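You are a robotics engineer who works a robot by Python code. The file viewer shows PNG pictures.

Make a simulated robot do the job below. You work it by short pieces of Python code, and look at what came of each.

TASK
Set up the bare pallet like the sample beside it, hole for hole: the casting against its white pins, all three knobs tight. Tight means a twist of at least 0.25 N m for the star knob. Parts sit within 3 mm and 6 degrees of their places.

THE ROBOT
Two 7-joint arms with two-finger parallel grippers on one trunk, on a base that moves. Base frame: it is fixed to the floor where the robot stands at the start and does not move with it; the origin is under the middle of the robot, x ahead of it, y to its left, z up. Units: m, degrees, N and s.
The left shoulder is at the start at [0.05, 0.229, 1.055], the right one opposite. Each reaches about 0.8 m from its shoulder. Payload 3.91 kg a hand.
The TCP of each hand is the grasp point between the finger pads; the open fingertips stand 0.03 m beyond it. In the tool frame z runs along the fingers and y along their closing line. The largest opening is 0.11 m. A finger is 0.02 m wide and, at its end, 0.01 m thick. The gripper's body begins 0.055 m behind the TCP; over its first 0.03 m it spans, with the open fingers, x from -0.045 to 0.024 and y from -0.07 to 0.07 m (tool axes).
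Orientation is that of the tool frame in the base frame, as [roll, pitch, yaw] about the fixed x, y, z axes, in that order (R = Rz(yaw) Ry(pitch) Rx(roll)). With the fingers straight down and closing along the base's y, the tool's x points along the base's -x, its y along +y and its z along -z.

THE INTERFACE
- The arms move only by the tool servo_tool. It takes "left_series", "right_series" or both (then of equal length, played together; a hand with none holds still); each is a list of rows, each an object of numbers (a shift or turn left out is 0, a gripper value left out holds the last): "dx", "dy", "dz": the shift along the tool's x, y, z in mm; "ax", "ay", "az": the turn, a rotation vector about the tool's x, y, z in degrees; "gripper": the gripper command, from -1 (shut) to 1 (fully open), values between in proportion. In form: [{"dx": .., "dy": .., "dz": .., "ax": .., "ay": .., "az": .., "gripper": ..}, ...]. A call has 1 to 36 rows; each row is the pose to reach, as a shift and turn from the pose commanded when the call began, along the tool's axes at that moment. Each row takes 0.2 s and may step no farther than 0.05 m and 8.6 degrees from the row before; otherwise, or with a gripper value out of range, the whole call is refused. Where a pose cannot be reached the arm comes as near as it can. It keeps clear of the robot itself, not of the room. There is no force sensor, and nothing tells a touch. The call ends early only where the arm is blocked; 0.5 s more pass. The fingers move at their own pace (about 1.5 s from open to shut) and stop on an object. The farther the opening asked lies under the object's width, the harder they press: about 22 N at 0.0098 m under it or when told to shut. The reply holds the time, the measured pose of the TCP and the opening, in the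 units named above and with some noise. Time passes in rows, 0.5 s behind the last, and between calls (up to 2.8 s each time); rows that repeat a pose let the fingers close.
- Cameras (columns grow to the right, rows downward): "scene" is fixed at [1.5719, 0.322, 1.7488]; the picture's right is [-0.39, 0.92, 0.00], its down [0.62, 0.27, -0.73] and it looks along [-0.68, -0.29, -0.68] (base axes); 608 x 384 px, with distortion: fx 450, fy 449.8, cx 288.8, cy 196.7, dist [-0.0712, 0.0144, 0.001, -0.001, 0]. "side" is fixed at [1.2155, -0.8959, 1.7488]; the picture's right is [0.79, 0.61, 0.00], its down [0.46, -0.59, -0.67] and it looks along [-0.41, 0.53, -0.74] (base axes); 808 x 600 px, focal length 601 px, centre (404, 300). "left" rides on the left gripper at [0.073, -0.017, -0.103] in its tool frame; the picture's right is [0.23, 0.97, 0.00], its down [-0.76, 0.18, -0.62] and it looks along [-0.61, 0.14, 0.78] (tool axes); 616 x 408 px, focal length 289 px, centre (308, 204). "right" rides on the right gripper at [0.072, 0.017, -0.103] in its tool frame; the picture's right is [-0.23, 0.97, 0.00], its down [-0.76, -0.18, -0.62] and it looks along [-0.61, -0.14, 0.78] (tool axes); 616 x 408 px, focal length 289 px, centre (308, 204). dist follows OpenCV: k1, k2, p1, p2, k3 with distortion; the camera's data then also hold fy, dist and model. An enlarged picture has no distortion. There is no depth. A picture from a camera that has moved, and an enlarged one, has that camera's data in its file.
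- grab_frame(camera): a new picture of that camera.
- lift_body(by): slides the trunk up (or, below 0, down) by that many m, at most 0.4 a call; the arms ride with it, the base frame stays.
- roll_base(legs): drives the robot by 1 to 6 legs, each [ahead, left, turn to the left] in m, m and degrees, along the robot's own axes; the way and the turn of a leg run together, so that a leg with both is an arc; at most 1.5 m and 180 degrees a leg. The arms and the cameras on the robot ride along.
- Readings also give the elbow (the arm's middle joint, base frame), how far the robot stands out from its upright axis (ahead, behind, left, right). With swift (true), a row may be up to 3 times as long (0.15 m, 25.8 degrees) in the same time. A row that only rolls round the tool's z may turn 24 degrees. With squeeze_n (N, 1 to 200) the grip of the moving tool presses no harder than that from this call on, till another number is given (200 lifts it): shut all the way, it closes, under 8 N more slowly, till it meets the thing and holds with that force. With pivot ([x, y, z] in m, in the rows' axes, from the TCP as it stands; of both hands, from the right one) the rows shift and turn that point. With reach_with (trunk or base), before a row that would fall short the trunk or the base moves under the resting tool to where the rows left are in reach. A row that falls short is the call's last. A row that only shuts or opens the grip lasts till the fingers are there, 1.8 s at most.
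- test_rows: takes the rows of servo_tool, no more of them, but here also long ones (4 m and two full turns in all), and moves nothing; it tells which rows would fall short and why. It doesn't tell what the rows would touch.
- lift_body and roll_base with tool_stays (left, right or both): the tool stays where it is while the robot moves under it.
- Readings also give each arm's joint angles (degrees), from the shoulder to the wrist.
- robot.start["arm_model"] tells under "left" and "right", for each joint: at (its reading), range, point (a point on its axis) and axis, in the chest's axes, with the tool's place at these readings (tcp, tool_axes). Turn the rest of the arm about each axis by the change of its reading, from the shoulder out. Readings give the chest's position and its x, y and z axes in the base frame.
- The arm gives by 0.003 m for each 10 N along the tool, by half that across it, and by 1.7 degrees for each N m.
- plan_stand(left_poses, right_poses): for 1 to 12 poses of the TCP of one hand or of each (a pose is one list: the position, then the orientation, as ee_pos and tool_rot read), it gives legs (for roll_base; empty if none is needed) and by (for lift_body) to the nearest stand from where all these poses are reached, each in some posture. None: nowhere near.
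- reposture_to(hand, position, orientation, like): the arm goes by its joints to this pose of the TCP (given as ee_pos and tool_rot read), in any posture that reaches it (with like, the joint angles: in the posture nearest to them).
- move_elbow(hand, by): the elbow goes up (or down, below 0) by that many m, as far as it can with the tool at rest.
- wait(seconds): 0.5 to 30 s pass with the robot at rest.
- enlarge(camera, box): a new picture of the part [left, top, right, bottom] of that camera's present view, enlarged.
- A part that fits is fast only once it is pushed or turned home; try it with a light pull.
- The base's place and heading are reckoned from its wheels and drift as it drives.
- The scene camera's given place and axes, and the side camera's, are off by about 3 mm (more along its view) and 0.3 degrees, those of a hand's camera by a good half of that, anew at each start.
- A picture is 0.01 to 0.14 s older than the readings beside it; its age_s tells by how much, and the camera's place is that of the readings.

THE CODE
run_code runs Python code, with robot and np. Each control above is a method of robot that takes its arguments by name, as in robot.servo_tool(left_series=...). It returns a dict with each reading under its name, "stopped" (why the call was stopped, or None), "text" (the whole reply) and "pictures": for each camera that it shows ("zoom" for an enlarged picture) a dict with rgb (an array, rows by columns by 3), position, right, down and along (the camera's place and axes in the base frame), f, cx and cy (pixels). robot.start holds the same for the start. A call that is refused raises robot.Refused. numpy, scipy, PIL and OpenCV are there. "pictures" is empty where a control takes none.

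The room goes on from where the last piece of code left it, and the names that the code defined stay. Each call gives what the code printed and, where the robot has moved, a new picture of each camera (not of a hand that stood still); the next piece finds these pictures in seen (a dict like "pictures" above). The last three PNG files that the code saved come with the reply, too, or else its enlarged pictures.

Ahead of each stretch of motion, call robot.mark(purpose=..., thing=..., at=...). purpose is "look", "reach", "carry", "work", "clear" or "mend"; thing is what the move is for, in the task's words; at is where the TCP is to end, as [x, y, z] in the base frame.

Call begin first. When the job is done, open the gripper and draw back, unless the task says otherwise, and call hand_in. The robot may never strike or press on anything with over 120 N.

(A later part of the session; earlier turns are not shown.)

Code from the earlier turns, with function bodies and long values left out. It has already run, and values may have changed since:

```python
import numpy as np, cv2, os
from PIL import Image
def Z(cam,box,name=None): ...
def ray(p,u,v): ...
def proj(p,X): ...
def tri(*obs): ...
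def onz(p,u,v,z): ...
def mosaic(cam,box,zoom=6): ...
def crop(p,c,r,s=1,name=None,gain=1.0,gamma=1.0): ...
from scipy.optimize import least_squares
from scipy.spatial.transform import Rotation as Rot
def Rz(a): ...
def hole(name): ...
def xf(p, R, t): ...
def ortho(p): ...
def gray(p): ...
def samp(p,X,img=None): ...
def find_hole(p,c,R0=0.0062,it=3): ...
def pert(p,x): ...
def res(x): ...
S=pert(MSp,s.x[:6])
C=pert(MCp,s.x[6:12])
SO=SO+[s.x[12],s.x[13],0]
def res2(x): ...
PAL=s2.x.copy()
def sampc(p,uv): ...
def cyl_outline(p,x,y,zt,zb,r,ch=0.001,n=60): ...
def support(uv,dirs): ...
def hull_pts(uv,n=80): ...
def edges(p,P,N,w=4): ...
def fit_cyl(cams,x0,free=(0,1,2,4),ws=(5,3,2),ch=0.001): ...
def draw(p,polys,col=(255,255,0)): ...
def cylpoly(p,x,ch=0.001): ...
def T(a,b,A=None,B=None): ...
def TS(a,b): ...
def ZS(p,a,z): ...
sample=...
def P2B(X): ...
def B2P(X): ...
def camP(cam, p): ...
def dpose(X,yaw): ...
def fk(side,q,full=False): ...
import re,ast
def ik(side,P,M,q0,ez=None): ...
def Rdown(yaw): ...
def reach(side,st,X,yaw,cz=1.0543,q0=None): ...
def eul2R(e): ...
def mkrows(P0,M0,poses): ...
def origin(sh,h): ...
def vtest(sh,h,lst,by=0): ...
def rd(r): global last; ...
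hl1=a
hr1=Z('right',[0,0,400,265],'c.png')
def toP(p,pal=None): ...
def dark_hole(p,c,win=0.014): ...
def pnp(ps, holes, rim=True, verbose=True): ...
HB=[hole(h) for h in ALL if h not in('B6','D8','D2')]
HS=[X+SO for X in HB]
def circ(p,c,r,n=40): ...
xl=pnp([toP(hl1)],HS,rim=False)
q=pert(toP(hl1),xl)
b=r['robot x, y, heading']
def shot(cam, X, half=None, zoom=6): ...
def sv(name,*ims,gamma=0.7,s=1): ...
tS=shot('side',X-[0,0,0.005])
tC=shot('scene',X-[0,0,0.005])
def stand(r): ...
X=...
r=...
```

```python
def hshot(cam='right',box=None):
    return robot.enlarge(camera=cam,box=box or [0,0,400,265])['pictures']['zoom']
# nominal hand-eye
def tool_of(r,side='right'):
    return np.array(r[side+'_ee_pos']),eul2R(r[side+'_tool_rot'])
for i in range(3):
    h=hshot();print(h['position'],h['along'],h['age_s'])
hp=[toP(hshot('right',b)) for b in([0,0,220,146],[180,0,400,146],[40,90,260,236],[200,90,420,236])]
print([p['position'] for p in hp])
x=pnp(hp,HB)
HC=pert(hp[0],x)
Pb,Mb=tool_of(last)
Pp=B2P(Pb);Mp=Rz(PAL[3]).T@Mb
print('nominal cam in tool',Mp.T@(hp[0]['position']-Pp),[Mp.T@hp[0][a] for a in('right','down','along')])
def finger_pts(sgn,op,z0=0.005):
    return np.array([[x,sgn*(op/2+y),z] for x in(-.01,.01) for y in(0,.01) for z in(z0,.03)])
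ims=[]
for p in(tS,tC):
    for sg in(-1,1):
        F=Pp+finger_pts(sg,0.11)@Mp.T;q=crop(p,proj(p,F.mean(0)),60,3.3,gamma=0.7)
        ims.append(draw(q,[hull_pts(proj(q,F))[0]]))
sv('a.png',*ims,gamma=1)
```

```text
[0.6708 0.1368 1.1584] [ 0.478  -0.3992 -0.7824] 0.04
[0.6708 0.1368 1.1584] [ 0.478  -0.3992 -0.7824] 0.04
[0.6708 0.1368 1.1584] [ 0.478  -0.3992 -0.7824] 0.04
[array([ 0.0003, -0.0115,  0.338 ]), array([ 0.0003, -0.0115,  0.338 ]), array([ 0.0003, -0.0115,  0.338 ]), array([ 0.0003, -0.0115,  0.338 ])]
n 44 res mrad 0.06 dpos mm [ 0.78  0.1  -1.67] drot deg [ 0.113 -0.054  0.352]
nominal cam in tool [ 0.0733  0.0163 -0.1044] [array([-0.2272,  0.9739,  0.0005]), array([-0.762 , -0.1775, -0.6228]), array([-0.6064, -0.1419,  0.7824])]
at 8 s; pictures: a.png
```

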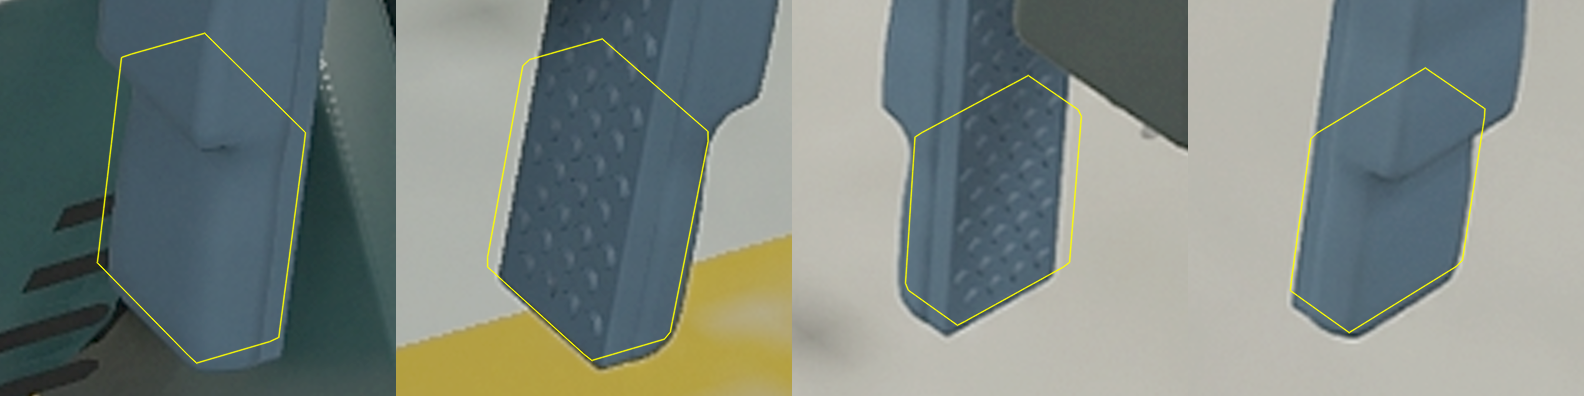

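```python
qs=[]
for p in(tS,tC):
    for sg in(-1,1):
        F=Pp+finger_pts(sg,0.11)@Mp.T;qs.append(crop(p,proj(p,F.mean(0)),60,3.3))
Wc=qs[0]['rgb'].shape[1]
ob=[(0,(-1,-1),(283,357)),(1,(1,1),(497,275)),(1,(-1,1),(598,369)),(2,(-1,-1),(947,335)),(2,(1,-1),(1056,277)),(3,(-1,1),(1291,305))]
Mt=Rz(0.35)@Mp
def f(x): return np.concatenate([proj(qs[i],Pp+x[:3]+Mt@[s[0]*x[3],s[1]*x[4],0.03])-(np.array(uv)-[i*Wc,0]) for i,s,uv in ob])
s=least_squares(f,[0,0,0,0.01,0.055]);print(s.x*1000,s.fun)
Pt=Pp+s.x[:3]
HE_t=Mt.T@(HC['position']-Pt);HE_R=Mt.T@np.array([HC[a] for a in('right','down','along')]).T
print(HE_t,HE_R.T)
def handcam(p,P,M):
    q=dict(p);q.pop('g',None);q.pop('fc',None);q['position']=P+M@HE_t;q['right'],q['down'],q['along']=(M@HE_R).T;return q
def tool_from_cam(c):
    M=np.array([c[a] for a in('right','down','along')]).T@HE_R.T;return c['position']-M@HE_t,M
a=handcam(hshot('right',[150,140,270,220]),Pt,Mt);b=handcam(hshot('right',[380,90,500,170]),Pt,Mt)
sv('a.png',*[draw(q,[proj(q,Pt+np.array([[-s.x[3],sg*s.x[4],.03],[s.x[3],sg*s.x[4],.03],[s.x[3],sg*s.x[4],0],[-s.x[3],sg*s.x[4],0]])@Mt.T)]) for q,sg in((a,-1),(b,1))],gamma=0.6)
print(Pt,Rot.from_matrix(Mt).as_euler('xyz',degrees=True))
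```

```text
[ 1.2515  0.2985 -1.1052  9.7762 55.6041] [-0.7943 -1.4635 -0.1904  2.9254  2.4439  1.6951  1.1673  0.3525  0.8947 -2.5314 -0.1395 -1.4631]
[ 0.0737  0.0165 -0.1038] [[-0.2271  0.9739 -0.0017]
 [-0.7614 -0.1786 -0.6232]
 [-0.6072 -0.1403  0.7821]]
[ 0.075  -0.0273  0.2325] [-180.        0.     -179.4726]
at 8 s; pictures: a.png
```

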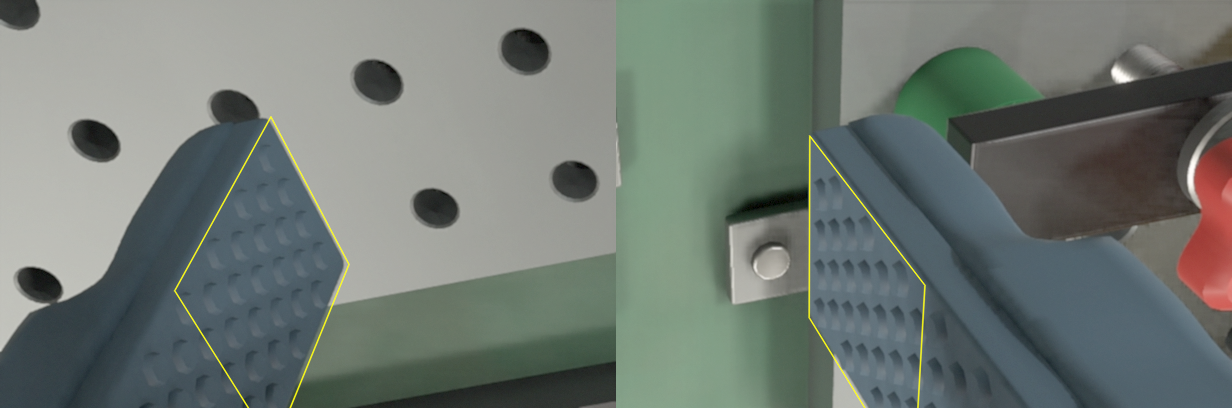

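```python
t=27.5
d=Rz(-(0.55+t/2))@np.array([-0.009,-0.04,0])
robot.mark(purpose='reach',thing='the rack of pins',at=[float(v) for v in P2B([0.106,0.126,0.233])])
r=rd(robot.roll_base(legs=[[float(d[0]),float(d[1]),t]]));print(r['text'])
class St: pass
B=St()
def from_reading():
    P,M=tool_of(last);return B2P(P),Rz(PAL[3]).T@M
def yaw_of(M): return float(np.degrees(np.arctan2(-M[1,0],-M[0,0])))
def fmt(P,M): return f"{np.round(P*1000,1)} yaw {yaw_of(M):.2f} tilt {np.round(np.degrees(M[:2,2]),2)}"
REG=[]
def locate(P=None,M=None,holes=None,boxes=None,setb=True,verbose=True,reg=True):
    if P is None: P,M=B.P,B.M
    raw=[hshot('right',b) for b in (boxes or [[0,0,330,219],[286,0,616,219]])]
    ps=[handcam(h,P,M) for h in raw]
    x=pnp(ps,holes or HB,verbose=verbose)
    Pn,Mn=tool_from_cam(pert(ps[0],x))
    B.pics=[pert(p,x) for p in ps]
    if verbose: print('belief',fmt(P,M),'\n seen ',fmt(Pn,Mn))
    if reg: REG.append((tool_of(last),(Pn,Mn)))
    if setb: B.P,B.M=Pn,Mn
    return Pn,Mn
def refit_pal():
    global PAL
    yw=np.mean([(yaw_of(a[1])-yaw_of(b[1])-PAL[3]+180)%360-180 for a,b in REG])+PAL[3]
    t=np.mean([a[0]-Rz(yw)@b[0] for a,b in REG],0);PAL=np.r_[t,yw]
B.P,B.M=from_reading()
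locate(holes=HB+HS);refit_pal();print(PAL)
def stand_now():
    o=B2P(last['chest position']);h=last['robot x, y, heading'][2]-PAL[3];return np.round(o,3),round(h,1),np.round(o+Rz(h)@[0.05,-0.229,0],3)
print(stand_now())
```

```text
time_s: 9.9
left_ee_pos: [0.8646, 0.6251, 1.0816]
left_tool_rot: [-179.8, 0.1, -178.4]
left_opening: 0.11
left_joint angles: [110.2, 46.5, -76.6, 97.5, -70.9, 115.1, -123.0]
left_elbow: [0.6983, 0.8354, 1.1383]
right_ee_pos: [0.8278, 0.2179, 1.0542]
right_tool_rot: [-179.9, 0.0, -178.4]
right_opening: 0.11
right_joint angles: [101.7, 44.2, -67.2, 110.9, -69.5, 115.2, -107.0]
right_elbow: [0.7385, -0.0348, 1.1115]
trunk travel left (down, up): [-0.275, 0.228]
robot x, y, heading: [0.4456, 0.3904, 1.7]
stands out: [0.471, 0.295, 0.509, 0.5]
chest position: [0.4464, 0.3877, 1.0558]
chest axes: [[0.9996, 0.0278, 0.0006], [-0.0278, 0.9996, -0.0003], [-0.0006, 0.0003, 1.0]]
n 26 res mrad 0.16 dpos mm [-0.76 -2.52 -1.49] drot deg [-0.043 -0.177 -0.157]
belief [103.7 131.8 233.8] yaw 28.48 tilt [ 0.05 -0.09] 
 seen  [103.3 129.  232.5] yaw 28.32 tilt [ 0.22 -0.13]
[  0.6775   0.1491   0.8217 -26.7205]
(array([-0.314,  0.109,  0.234]), np.float64(28.4), array([-0.161, -0.068,  0.234]))
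at 10 s; pictures: scene, right, left, side, 132_zoom.png, 133_zoom.png
```

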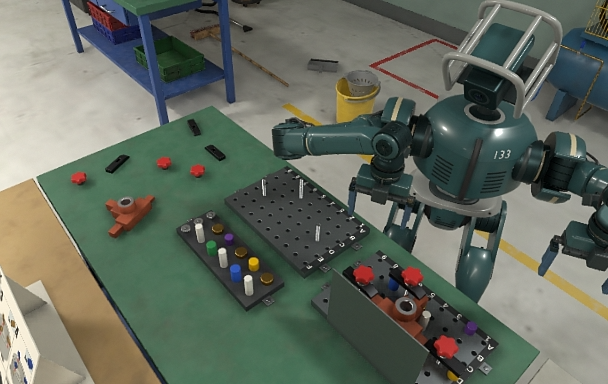

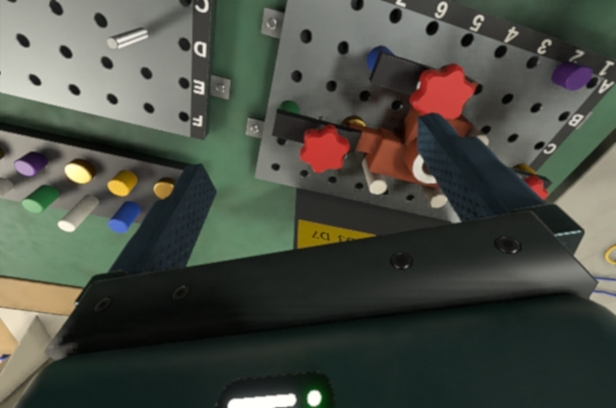

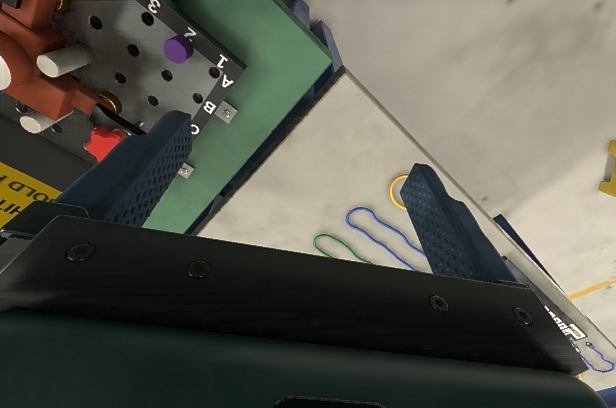

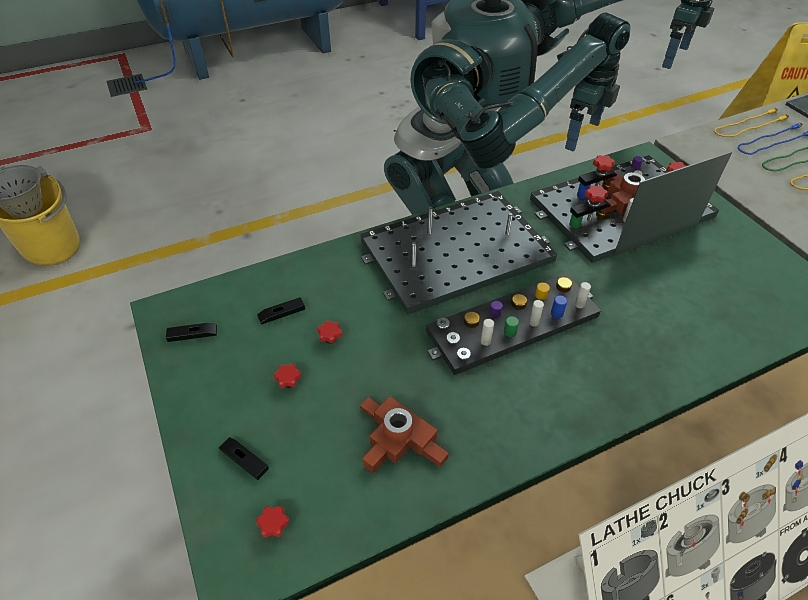

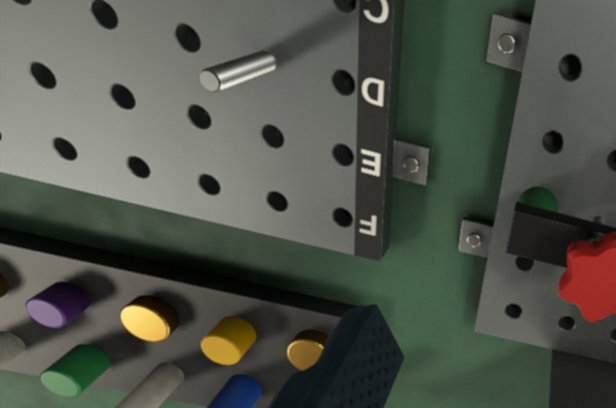

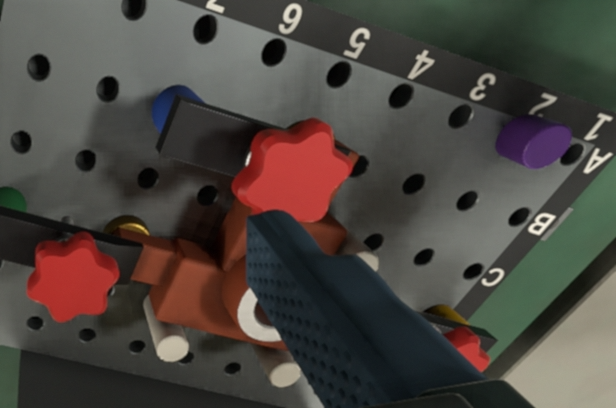

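```python
from scipy.spatial.transform import Slerp
def G(op): return float(np.clip(2*op/0.11-1,-1,1))
def plan(P0,M0,wps,vmax=0.044,v0=0.012,v1=0.008,acc=0.014,rot=8.2):
    """wps: list of dict(P, M=None, g=None, r=corner radius, v=step limit on the way there). Returns poses, one per row."""
    pts=[np.array(P0,float)];Ms=[M0]
    for w in wps: pts.append(np.array(w['P'],float));Ms.append(Ms[-1] if w.get('M') is None else w['M'])
    n=len(pts);u=np.linspace(0,n-1,400*(n-1)+1)
    L=[np.linalg.norm(pts[i+1]-pts[i]) for i in range(n-1)]
    X=np.stack([np.interp(u,np.arange(n),[p[j] for p in pts]) for j in range(3)],-1)
    for i in range(1,n-1):
        r=wps[i-1].get('r',0)
        if r>0 and L[i-1]>1e-6 and L[i]>1e-6:
            fa=min(r/L[i-1],0.49 if i>1 else 0.95);fb=min(r/L[i],0.49 if i<n-2 else 0.95)
            a=pts[i]+(pts[i-1]-pts[i])*fa;b=pts[i]+(pts[i+1]-pts[i])*fb
            m=(u>=i-fa)&(u<=i+fb);t=np.where(u[m]<i,0.5*(u[m]-i+fa)/fa,0.5+0.5*(u[m]-i)/fb)[:,None]
            X[m]=(1-t)**2*a+2*t*(1-t)*pts[i]+t*t*b
    RR=Slerp(np.arange(n),Rot.from_matrix(Ms))(u)
    ds=np.linalg.norm(np.diff(X,axis=0),axis=1);da=np.degrees((RR[:-1].inv()*RR[1:]).magnitude())
    s=np.r_[0,np.cumsum(ds)];seg=np.minimum((u[:-1]+1e-9).astype(int),n-2)
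    v=np.array([w.get('v',vmax) for w in wps])[seg];v[0]=min(v[0],v0);v[-1]=min(v[-1],v1)
    for i in range(1,len(v)): v[i]=min(v[i],np.sqrt(v[i-1]**2+2*acc*ds[i]))
    for i in range(len(v)-2,-1,-1): v[i]=min(v[i],np.sqrt(v[i+1]**2+2*acc*ds[i]))
    dt=np.maximum(np.maximum(ds/v,da/rot),1e-9);T_=np.r_[0,np.cumsum(dt)];N=max(1,int(np.ceil(T_[-1]-1e-3)))
    out=[]
    for t in np.linspace(0,T_[-1],N+1)[1:]:
        i=min(np.searchsorted(T_,t-1e-12),len(u)-1);sg=min(int(u[i]-1e-9),n-2)
        g=None
        for w in wps[:sg+1]:
            if w.get('g') is not None: g=w['g']
        out.append((X[i],RR[i].as_matrix(),g))
    out[-1]=(pts[-1],Ms[-1],out[-1][2])
    return out
def brief(r):
    print('t',r['time_s'],'stopped',r['stopped'],'| read',fmt(*from_reading()),'open',r['right_opening'],'q',r['right_joint angles'],'elbow z',r['right_elbow'][2],'chest z',r['chest position'][2])
    extra=[l for l in r['text'].split('\n') if not re.match(r'(time_s|left_|right_|trunk travel|robot x|stands out|chest )',l)]
    if extra: print(extra)
def run(poses,test=True,**kw):
    rows=mkrows(B.P,B.M,poses)
    if test:
        tr=robot.test_rows(right_series=rows)
        if 'fall short' in tr['text'] and 'no row' not in tr['text']: print('TEST',tr['text']);raise RuntimeError('short')
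    r=rd(robot.servo_tool(right_series=rows,**kw));B.P,B.M=np.array(poses[-1][0]),poses[-1][1];brief(r)
    if r['stopped']: B.P,B.M=from_reading();raise RuntimeError('stopped')
    return r
def W(P,M=None,g=None,r=0,**kw): return dict(P=np.array(P,float),M=M,g=g,r=r,**kw)
def mark(purpose,thing,X): robot.mark(purpose=purpose,thing=thing,at=[round(float(v),4) for v in P2B(X)])
def blank(): Image.fromarray(np.zeros((8,8,3),np.uint8)).save('z.png')
B.M=Rdown(28.35)
RK={'r1':(.312,-.244),'purple':(.312,-.188),'r2':(.312,-.132),'yellow':(.312,-.076),'r3':(.312,-.02),'p1':(.368,-.244),'green':(.368,-.188),'p2':(.368,-.132),'blue':(.368,-.076),'p3':(.368,-.02),'w1':(.298,-.302),'w2':(.340,-.302),'w3':(.382,-.302)}
MX=Rdown(-90)
ps=plan(B.P,B.M,[W([0.2,0.01,0.2],Rdown(-30),G(0.044),r=0.08),W([0.312,-0.02,0.13],MX,r=0.04),W([0.312,-0.02,0.055])])
print(len(ps),robot.test_rows(right_series=mkrows(B.P,B.M,ps))['text'])
mark('reach','gold pad',[0.312,-0.02,0.0305])
run(ps,test=False)
Pn,Mn=locate(setb=False,boxes=[[0,0,330,219]])
def fingers(p,P,M,op):
    return [proj(p,P+np.array([[-.0098,sg*op/2,.03],[.0098,sg*op/2,.03],[.0098,sg*op/2,0],[-.0098,sg*op/2,0]])@M.T) for sg in(-1,1)]
ims=[]
for cam in('side','scene'):
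    q=shot(cam,[0.312,-0.02,0.025]);q=crop(q,proj(q,[0.312,-0.02,0.025]),130,2);ims.append(draw(q,fingers(q,Pn,Mn,last['right_opening']+0.001)))
sv('a.png',*ims)
```

```text
18 every row is in reach
t 13.9 stopped None | read [311.7 -19.9  55.1] yaw -90.18 tilt [0.  0.1] open 0.0438 q [97.2, 64.4, -97.9, 85.6, -86.8, 88.8, -40.5] elbow z 1.0692 chest z 1.0557
["right joints allow a turn about the tool's z of: [210.0, -130.0]"]
n 4 res mrad 0.06 dpos mm [ 2.73 -1.3  -0.47] drot deg [ 0.205  0.157 -0.248]
belief [312. -20.  55.] yaw -90.00 tilt [0. 0.] 
 seen  [314.1 -20.9  54.3] yaw -90.25 tilt [-0.16  0.2 ]
at 14 s; pictures: scene, right, side, a.png
```

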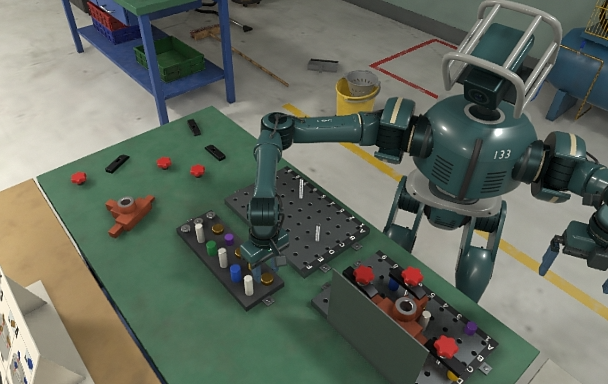

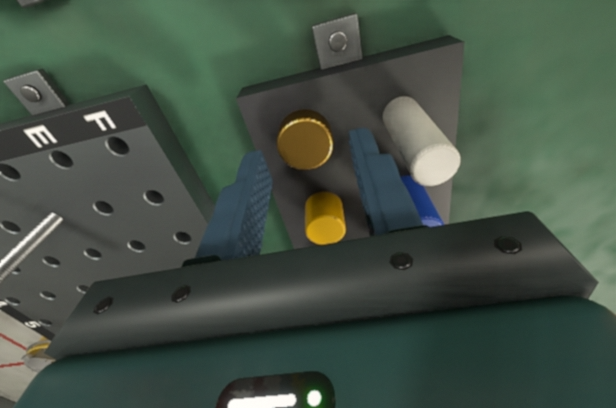

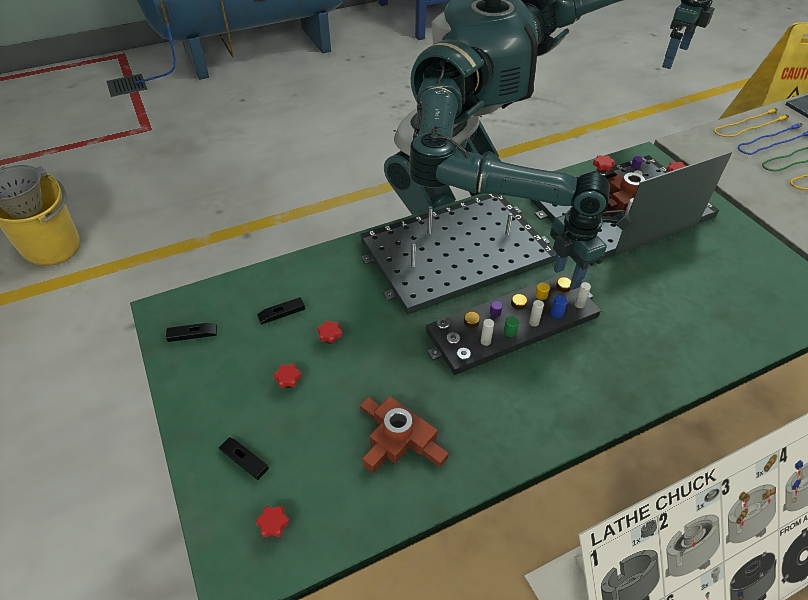

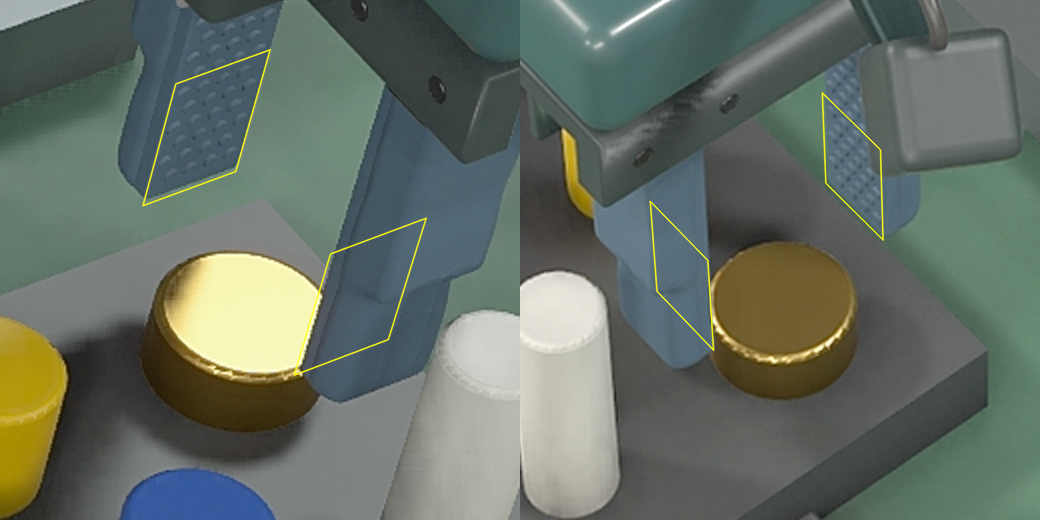

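```python
DIM={'r':(0.014,0.016),'purple':(0.024,0.012),'yellow':(0.026,0.013),'green':(0.034,0.013),'blue':(0.042,0.013),'p':(0.058,0.010)}
def dim(n): return DIM.get(n) or DIM[n[0]]
ZR=-0.0023
CYL={n:[*RK[n],ZR+dim(n)[0],ZR,dim(n)[1]] for n in RK if n[0]!='w'}   # landmarks
def mask_hand(p,P,M,op,held=None):
    H,Wd=p['rgb'].shape[:2];m=np.zeros((H,Wd),np.uint8)
    def box(x0,x1,y0,y1,z0,z1):
        F=P+np.array([[x,y,z] for x in(x0,x1) for y in(y0,y1) for z in(z0,z1)])@M.T
        if ((F-p['position'])@p['along']).min()<0.005: return
        cv2.fillConvexPoly(m,cv2.convexHull(np.clip(proj(p,F),-2e4,2e4).astype(np.int32)),1)
    for sg in(-1,1):
        box(-.011,.011,sg*(op/2-.0003),sg*(op/2+.012),-0.002,.031);box(-.012,.012,sg*(op/2-.0003),sg*(op/2+.019),-0.06,0.003)
    box(-.026,.026,-.072,.072,-0.07,-0.053)
    if np.linalg.norm(p['position']-P)>0.3:
        box(-.047,.026,-.02,.02,-0.11,-0.053);box(-.03,.03,-.072,.072,-0.12,-0.053);box(0.04,0.095,-0.005,0.04,-0.13,-0.085);box(-.04,.04,-.04,.04,-0.24,-0.1)
    else:
        b=handcam(dict(f=289.,cx=308.,cy=204.),P,M)
        e=np.array([(0,290),(90,272),(540,205),(616,200),(616,408),(0,408)],float)
        e=(e-[308,204])/289*p['f']+[p['cx'],p['cy']];cv2.fillPoly(m,[e.astype(np.int32)],1)
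    return m
def inm(m,Q):
    H,Wd=m.shape;ok=(Q[:,0]>3)&(Q[:,0]<Wd-3)&(Q[:,1]>3)&(Q[:,1]<H-3)
    ok[ok]=m[Q[ok,1].astype(int),Q[ok,0].astype(int)]==0;return ok
def locate2(P=None,M=None,boxes=None,cyls=None,holes=None,rotw=0.15,raw=None,verbose=True,show=None,extra_mask=None):
    if P is None: P,M=B.P,B.M
    raw=raw or [hshot('right',b) for b in (boxes or [[0,0,330,219],[220,20,550,239]])]
    B.raw=raw;op=last['right_opening'];x=np.zeros(6);cyls=list(CYL.values()) if cyls is None else cyls
    def pose(x): return P+x[:3],Rot.from_rotvec(x[3:]).as_matrix()@M
    for it,w in enumerate((10,5,2.5)):
        Pn,Mn=pose(x);Hs=[];Es=[]
        for h in raw:
            p=handcam(h,Pn,Mn);m=mask_hand(p,Pn,Mn,op)
            if extra_mask: extra_mask(p,m,Pn,Mn)
            for X in (HB if holes is None else holes):
                if (X-p['position'])@p['along']<0.03 or not inm(m,circ(p,X,0.008,8)).all(): continue
                c=dark_hole(p,X,0.013 if it==0 else 0.011)
                if c is None: continue
                if it>0:
                    rr=find_hole(p,c)
                    if rr is None or rr[2]>0.2 or abs(rr[1]-0.0068)>0.0005: continue
                    c=rr[0]
                Hs.append((h,X,proj(p,c)))
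            cs=sorted(cyls,key=lambda c:np.linalg.norm(np.array(c[:3])-p['position']))
            for c in cs:
                if (np.array(c[:3])-p['position'])@p['along']<0.04 or np.linalg.norm(np.array(c[:3])-p['position'])>0.3: continue
                Pp_,N=hull_pts(cyl_outline(p,*c),50);ok=inm(m,Pp_+N*(w+1))&inm(m,Pp_-N*(w+1))
                cv2.fillPoly(m,[np.clip(Pp_+N*2,-2e4,2e4).astype(np.int32)],1)
                if ok.sum()<8: continue
                Q,g=edges(p,Pp_[ok],N[ok],w);k_=g>0.004;Es.append((h,c,Q[k_],N[ok][k_]))
        def f(x):
            Pn,Mn=pose(x);r=[x[:3]/0.01,np.degrees(x[3:])/rotw]
            for h,X,uv in Hs: r.append((proj(handcam(h,Pn,Mn),X)-uv)/0.2)
            for h,c,Q,N in Es: r.append((support(cyl_outline(handcam(h,Pn,Mn),*c),N)-(Q*N).sum(1))/(1.5 if it<1 else 0.8))
            return np.concatenate(r)
        s=least_squares(f,x,loss='cauchy',f_scale=1.5,x_scale=[1e-3]*3+[3e-3]*3);x=s.x
    Pn,Mn=pose(x)
    if verbose: print('holes',len(Hs),'cyl',len(Es),'res',np.median(np.abs(s.fun[6:])).round(2),'| seen',fmt(Pn,Mn),'d',np.round(x[:3]*1000,2))
    if show:
        sv(show,*[draw(p,[cylpoly(p,c) for c in cyls if (np.array(c[:3])-p['position'])@p['along']>0.04]+[circ(p,X,0.0068) for h_,X,_ in Hs]+fingers(p,Pn,Mn,op+.001)) for p in (handcam(h,Pn,Mn) for h in raw)])
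    return Pn,Mn
Pn,Mn=locate2(show='a.png')
```

```text
holes 4 cyl 5 res 0.53 | seen [313.9 -20.3  54.8] yaw -90.20 tilt [ 0.05 -0.25] d [ 1.91 -0.28 -0.18]
at 14 s; pictures: a.png
```

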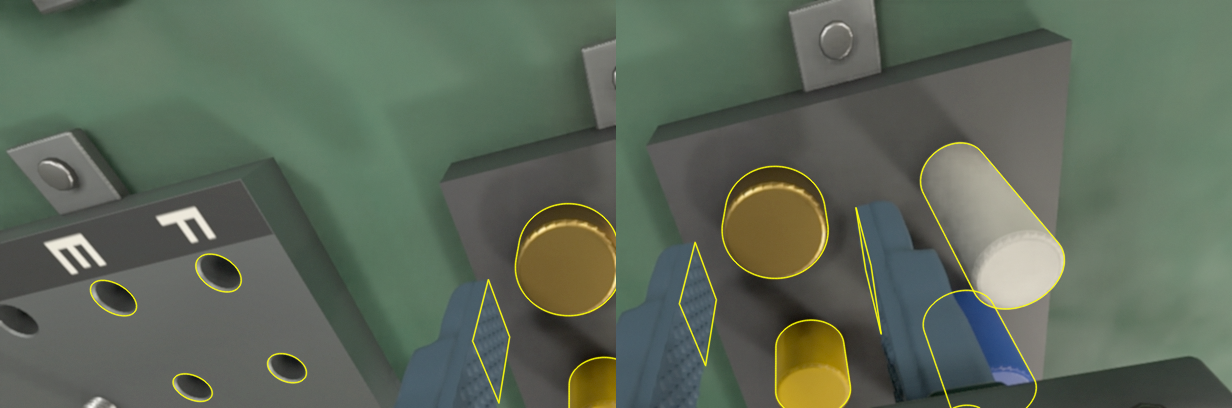

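```python
B.P=Pn.copy();REG[-1]=(tool_of(last),(Pn,Mn))
mark('reach','gold pad',[0.312,-0.02,0.0305])
ps=plan(B.P,B.M,[W([0.312,-0.02,0.046],r=0.004),W([0.312,-0.02,0.0305])],v1=0.006)
ps.append((ps[-1][0],ps[-1][1],-1))
run(ps,test=False)
CYL.pop('r3')
mark('carry','gold pad',[0.12,-0.08,0.0328])
run(plan(B.P,B.M,[W([0.312,-0.02,0.075],g=-1)],v0=0.006),test=False)
ims=[]
for cam in('side','scene'):
    q=shot(cam,B.P-[0,0,0.035]);ims.append(crop(q,proj(q,B.P-[0,0,0.04]),110,2.5))
h=hshot('right',[240,90,390,190])
sv('a.png',*ims,h)
```

```text
t 15.4 stopped None | read [309.2 -19.5  30.3] yaw -90.18 tilt [ 0. -0.] open 0.0313 q [94.5, 64.7, -98.4, 86.4, -87.8, 85.8, -40.0] elbow z 1.0644 chest z 1.0557
["right joints allow a turn about the tool's z of: [210.0, -130.0]"]
t 16.4 stopped None | read [310.1 -22.   75.4] yaw -90.18 tilt [ 0. -0.] open 0.0313 q [98.5, 64.7, -95.9, 86.0, -86.5, 92.1, -40.4] elbow z 1.0752 chest z 1.0557
["right joints allow a turn about the tool's z of: [210.0, -130.0]"]
at 16 s; pictures: scene, right, side, a.png
```

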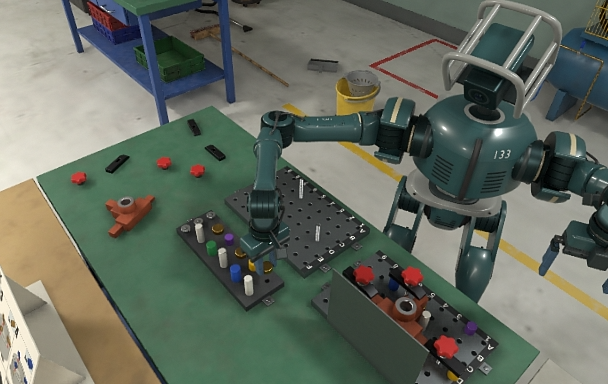

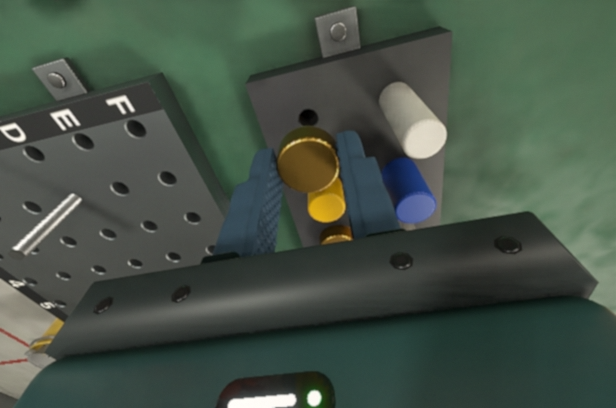

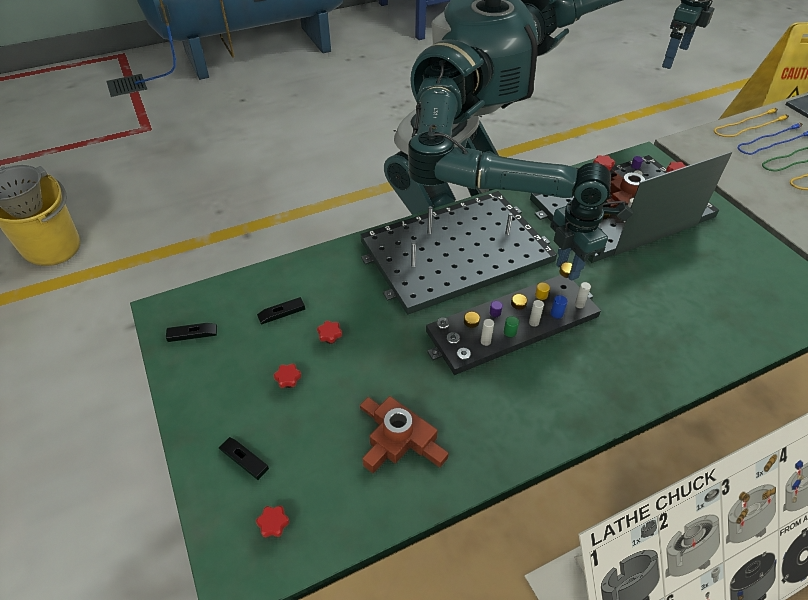

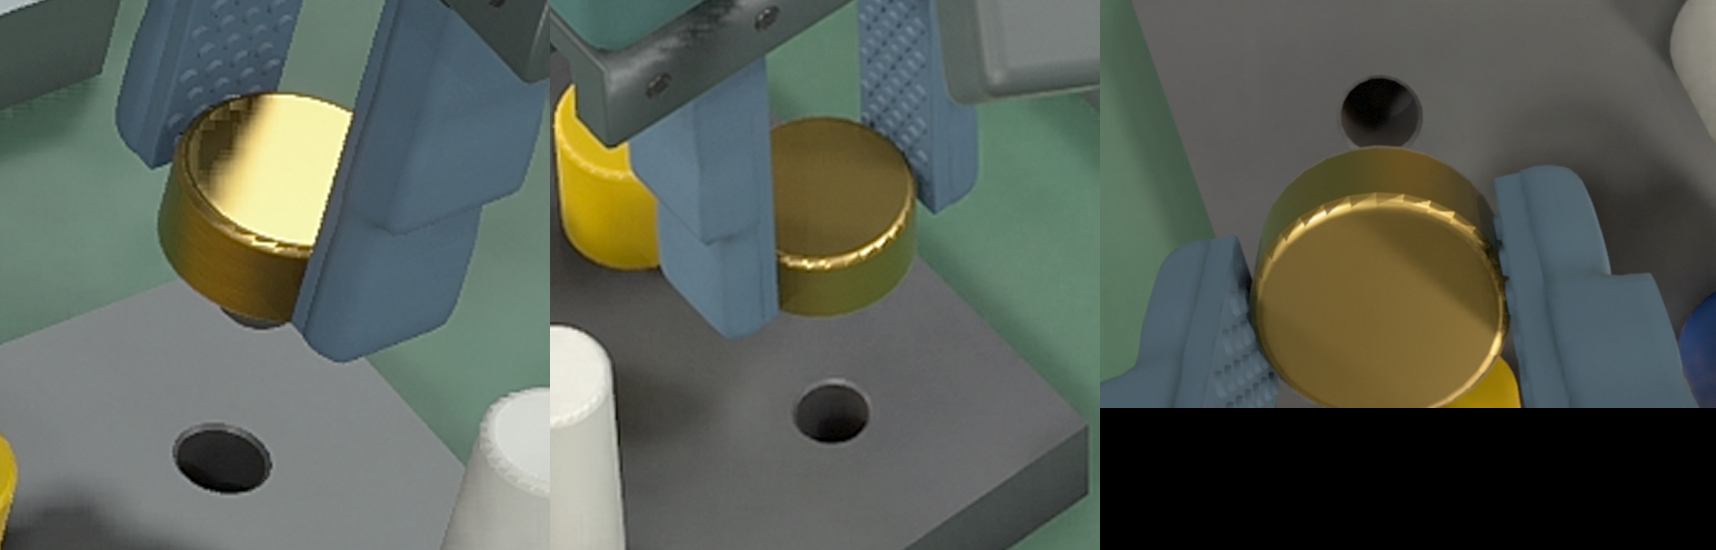

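```python
def obstacles():
    o={n:('c',c) for n,c in CYL.items()};o.update(OBS);return o
OBS={'sB6':('c',[.04,-.2,.076,0,.005]),'sD8':('c',[.12,-.28,.068,0,.005]),'sD2':('c',[.12,-.04,.060,0,.005]),
 'screen':('b',[.266,.32,0.08],[.003,.17,.102],0),'pallet':('b',[.1,-.16,-.01],[.135,.195,.01],0),'rack':('b',[.34,-.16,-.0112],[.06,.17,.0089],0),'table':('b',[.3,-.16,-.07],[.35,.7,.05],0),
 'sample':('b',[.14,.28,0.04],[.13,.2,.055],0),'casting':('b',[.474,-.482,0.008],[.093,.08,.028],-154.5),
 'k1':('c',[.2153,-.5113,.009,-.02,.024]),'k2':('c',[.2805,-.6189,.009,-.02,.024]),'k3':('c',[.5327,-.7253,.009,-.02,.024])}
for n in('w1','w2','w3'): OBS[n]=('c',[*RK[n],.013,ZR,.0127])
def sdf(o,X):
    if o[0]=='c':
        x,y,zt,zb,r=o[1];d=np.stack([np.hypot(X[:,0]-x,X[:,1]-y)-r,np.abs(X[:,2]-(zt+zb)/2)-(zt-zb)/2],-1)
    else: d=np.abs((X-o[1])@Rz(o[3]))-o[2]
    return np.linalg.norm(np.maximum(d,0),axis=1)+np.minimum(d.max(1),0)
def boxpts(x0,x1,y0,y1,z0,z1,st=0.005):
    a=[np.linspace(u,v,max(2,int(abs(v-u)/st)+1)) for u,v in((x0,x1),(y0,y1),(z0,z1))];return np.stack(np.meshgrid(*a),-1).reshape(-1,3)
BODY=np.vstack([boxpts(-.026,.026,-.073,.073,-.06,-.055,.008),boxpts(-.047,0,-.02,.02,-.06,-.055,.008),boxpts(.03,.1,-.01,.045,-.1,-.08,.01)])
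def handpts(op): return np.vstack([BODY]+[b for sg in(-1,1) for b in(boxpts(-.01,.01,sg*op/2,sg*(op/2+.011),0,.03),boxpts(-.011,.011,sg*op/2,sg*(op/2+.018),-.055,0.002,.007))])
def cylpts(r,z0,z1):
    th=np.linspace(0,2*np.pi,20,endpoint=False);return np.array([[rr*np.cos(t),rr*np.sin(t),z] for t in th for rr in(r,r/2) for z in np.linspace(z0,z1,max(2,int(abs(z1-z0)/.006)+1))])
def clear(poses,op,held=None,skip=(),P0=None,M0=None):
    pts=handpts(op) if held is None else np.vstack([handpts(op),held]);res={}
    seq=[(B.P if P0 is None else P0,B.M if M0 is None else M0)]+[p[:2] for p in poses]
    X=[]
    for (a,A),(b,Bm) in zip(seq[:-1],seq[1:]):
        n=max(1,int(np.linalg.norm(b-a)/0.008))
        for t in np.linspace(0,1,n+1)[1:]: X.append(a+(b-a)*t+pts@(A if t<.5 else Bm).T)
    X=np.vstack(X)
    for n,o in obstacles().items():
        if n not in skip: res[n]=sdf(o,X).min()
    res=sorted(res.items(),key=lambda kv:kv[1])[:4];print('clearance',[(n,round(float(d)*1000,1)) for n,d in res]);return res[0][1]
def held_fit(Pn,Mn,h,r,x0,cams,verbose=True,ws=(8,4,2.5),show=None,ch=0.001):
    # x0: centre of the part's underside in the pallet frame; the part is taken as upright
    x=np.array(x0,float);op=last['right_opening']
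    for w in ws:
        E=[]
        for p in cams:
            m=np.zeros(p['rgb'].shape[:2],np.uint8)
            for sg in(-1,1):
                far=(p['position']-Pn)@Mn[:,1]*sg<-0.1
                if far: continue
                for bx in((-.0105,.0105,sg*(op/2-.0005),sg*(op/2+.012),-0.002,.031),(-.0115,.0115,sg*(op/2-.0005),sg*(op/2+.019),-0.06,0.003)):
                    cv2.fillConvexPoly(m,cv2.convexHull(proj(p,Pn+boxpts(*bx,1)@Mn.T).astype(np.int32)),1)
            if np.linalg.norm(p['position']-Pn)>0.3:
                for bx in((-.026,.026,-.073,.073,-.12,-.053),(-.047,.026,-.02,.02,-.11,-.053),(.04,.1,-.005,.045,-.13,-.08)):
                    cv2.fillConvexPoly(m,cv2.convexHull(proj(p,Pn+boxpts(*bx,1)@Mn.T).astype(np.int32)),1)
            Pp_,N=hull_pts(cyl_outline(p,x[0],x[1],x[2]+h,x[2],r,ch=ch),80);ok=inm(m,Pp_+N*2)&inm(m,Pp_-N*2)
            if ok.sum()<6: continue
            Q,g=edges(p,Pp_[ok],N[ok],w);k_=g>0.004;E.append((p,Q[k_],N[ok][k_]))
        def f(v): return np.concatenate([support(cyl_outline(p,v[0],v[1],v[2]+h,v[2],r,ch=ch),N)-(Q*N).sum(1) for p,Q,N in E]+[(v-x0)/0.01])
        s=least_squares(f,x,loss='cauchy',f_scale=0.6,x_scale=0.001);x=s.x
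    if verbose: print('part',np.round(x*1000,2),'in tool',np.round(Mn.T@(x-Pn)*1000,2),'res',np.median(np.abs(s.fun)).round(2),[len(e[1]) for e in E])
    return x
def look_held(h,r,off,target=None,show='a.png',**kw):
    Pn,Mn=locate2(extra_mask=lambda p,m,P,M:cv2.fillConvexPoly(m,cv2.convexHull(proj(p,P+M@off+cylpts(r+.001,-.002,h+.001)).astype(np.int32)),1),**kw)
    REG.append((tool_of(last),(Pn,Mn)))
    x0=Pn+Mn@off;hc=handcam(hshot('right',[230,80,390,240]),Pn,Mn)
    fx=[shot(c,x0) for c in('side','scene')]
    xa=held_fit(Pn,Mn,h,r,x0,fx);x=held_fit(Pn,Mn,h,r,xa,fx+[hc],ws=(4,2.5))
    ims=[]
    for p in fx+[hc]:
        q=crop(p,proj(p,x+[0,0,h/2-0.008]),110,1.8,gamma=0.7);pl=[cylpoly(q,[x[0],x[1],x[2]+h,x[2],r])]
        if target is not None: pl+=[circ(q,target,0.0068)]
        ims.append(draw(q,pl))
    sv(show,*ims,gamma=1);B.fx=fx+[hc]
    return Pn,Mn,x
off=np.array([0,0,0.0305-ZR])
Pn,Mn,x=look_held(0.014,0.016,off,show='b.png')
q=B.fx[0];print('shank tip',[np.round((onz(ims[0],262,327,x[2]-l)-x)*1000,1) for l in(0.012,0.014,0.016)])
B.P=Pn.copy();off=Mn.T@(x-Pn)
tgt=hole('D3')+[0,0,0.021]-B.M@off
ps=plan(B.P,B.M,[W([0.2,-0.08,0.08],r=0.08,g=-1),W([*tgt[:2],0.07],r=0.03),W(tgt)])
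assert clear(ps,0.032,np.vstack([cylpts(.016,off[2]-.014,off[2]),cylpts(.006,off[2],off[2]+.016)]))>0.003
run(ps)
Pn,Mn,x=look_held(0.014,0.016,off,target=hole('D3'))
```

```text
holes 6 cyl 3 res 0.47 | seen [312.1 -21.9  75.4] yaw -90.20 tilt [-0.15  0.11] d [ 0.13 -1.91  0.36]
part [311.83 -21.83  41.86] in tool [ 0.01 -0.22 33.51] res 0.15 [45, 17]
part [311.84 -21.7   41.71] in tool [ 0.14 -0.2  33.65] res 0.39 [45, 17, 53]
shank tip [array([  3.8,  -1.8, -12. ]), array([  2.4,  -0.3, -14. ]), array([  1. ,   1.2, -16. ])]
clearance [('pallet', 5.0), ('sD2', 19.1), ('table', 25.0), ('p3', 26.9)]
t 18.2 stopped None | read [119.1 -78.8  55.2] yaw -90.18 tilt [ 0. -0.] open 0.0313 q [95.9, 95.4, -92.8, 133.2, -88.3, 92.6, -23.7] elbow z 1.0547 chest z 1.0557
["right joints allow a turn about the tool's z of: [190.0, -140.0]"]
holes 7 cyl 0 res 0.45 | seen [120.7 -80.3  55.3] yaw -90.15 tilt [ 0.12 -0.07] d [ 0.5  -0.12  0.61]
part [121.01 -79.84  22.07] in tool [ 0.46  0.24 33.19] res 0.25 [39, 45]
part [120.73 -79.85  21.99] in tool [ 0.45 -0.04 33.27] res 0.32 [39, 46, 53]
at 18 s; pictures: scene, right, side, b.png, a.png
```

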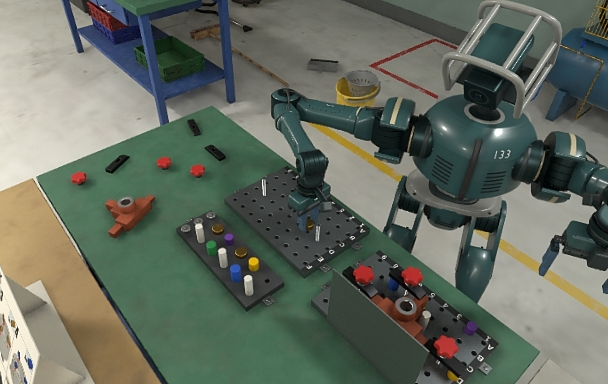

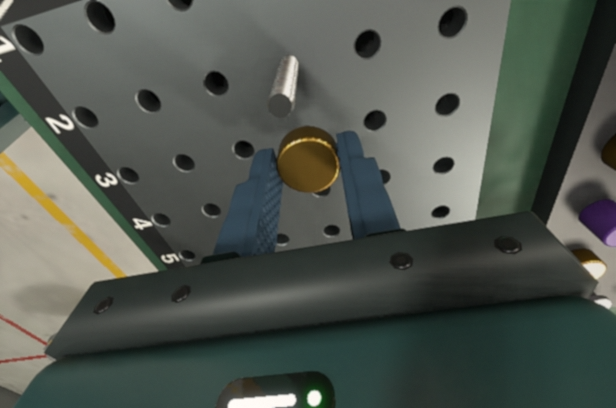

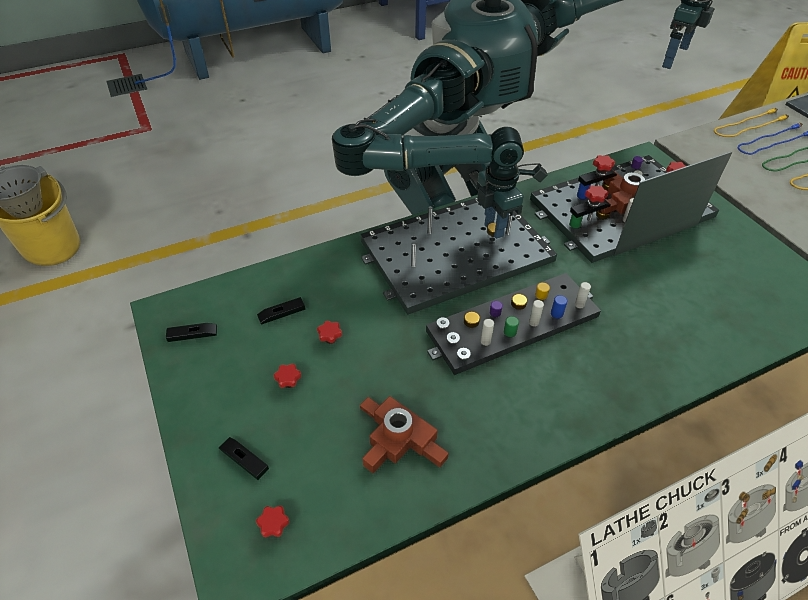

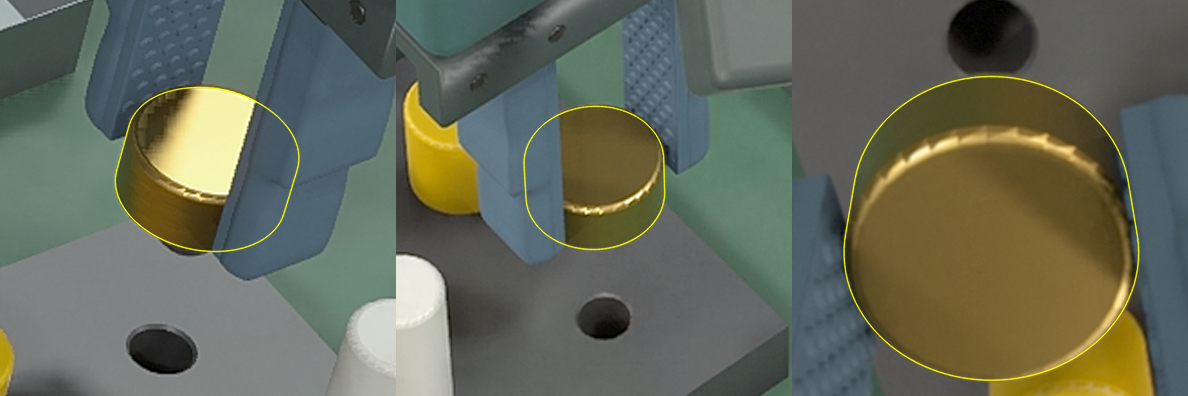

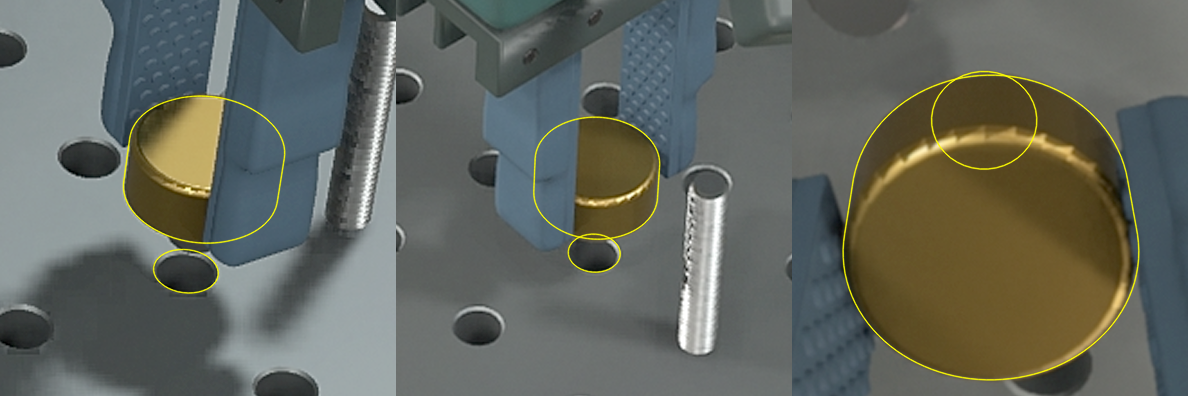

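```python
def insert(hn,x,Pn,press=0.0015):
    d=hole(hn)-x;B.P=Pn.copy()
    top=Pn+[d[0],d[1],-0.003];end=Pn+d-[0,0,press]
    ps=[(top,B.M,-1)]+plan(top,B.M,[W(end,g=-1,v=0.006)],v0=0.004,v1=0.004)
    return run(ps,test=False)
insert('D3',x,Pn)
Pn,Mn,x=look_held(0.014,0.016,off,target=hole('D3'))
```

```text
t 19.5 stopped None | read [118.6 -79.8  34. ] yaw -90.18 tilt [ 0.2 -0.1] open 0.0313 q [92.8, 95.5, -95.1, 133.5, -91.9, 88.6, -23.4] elbow z 1.0534 chest z 1.0558
["right joints allow a turn about the tool's z of: [190.0, -140.0]"]
holes 7 cyl 0 res 0.37 | seen [119.8 -80.1  32.9] yaw -90.23 tilt [ 0.1  -0.03] d [-0.14  0.35  1.15]
part [119.7  -79.67  -0.52] in tool [ 0.41 -0.19 33.44] res 0.29 [39, 46]
part [119.64 -79.69  -0.54] in tool [ 0.39 -0.25 33.46] res 0.31 [40, 46, 43]
at 20 s; pictures: scene, right, side, a.png
```

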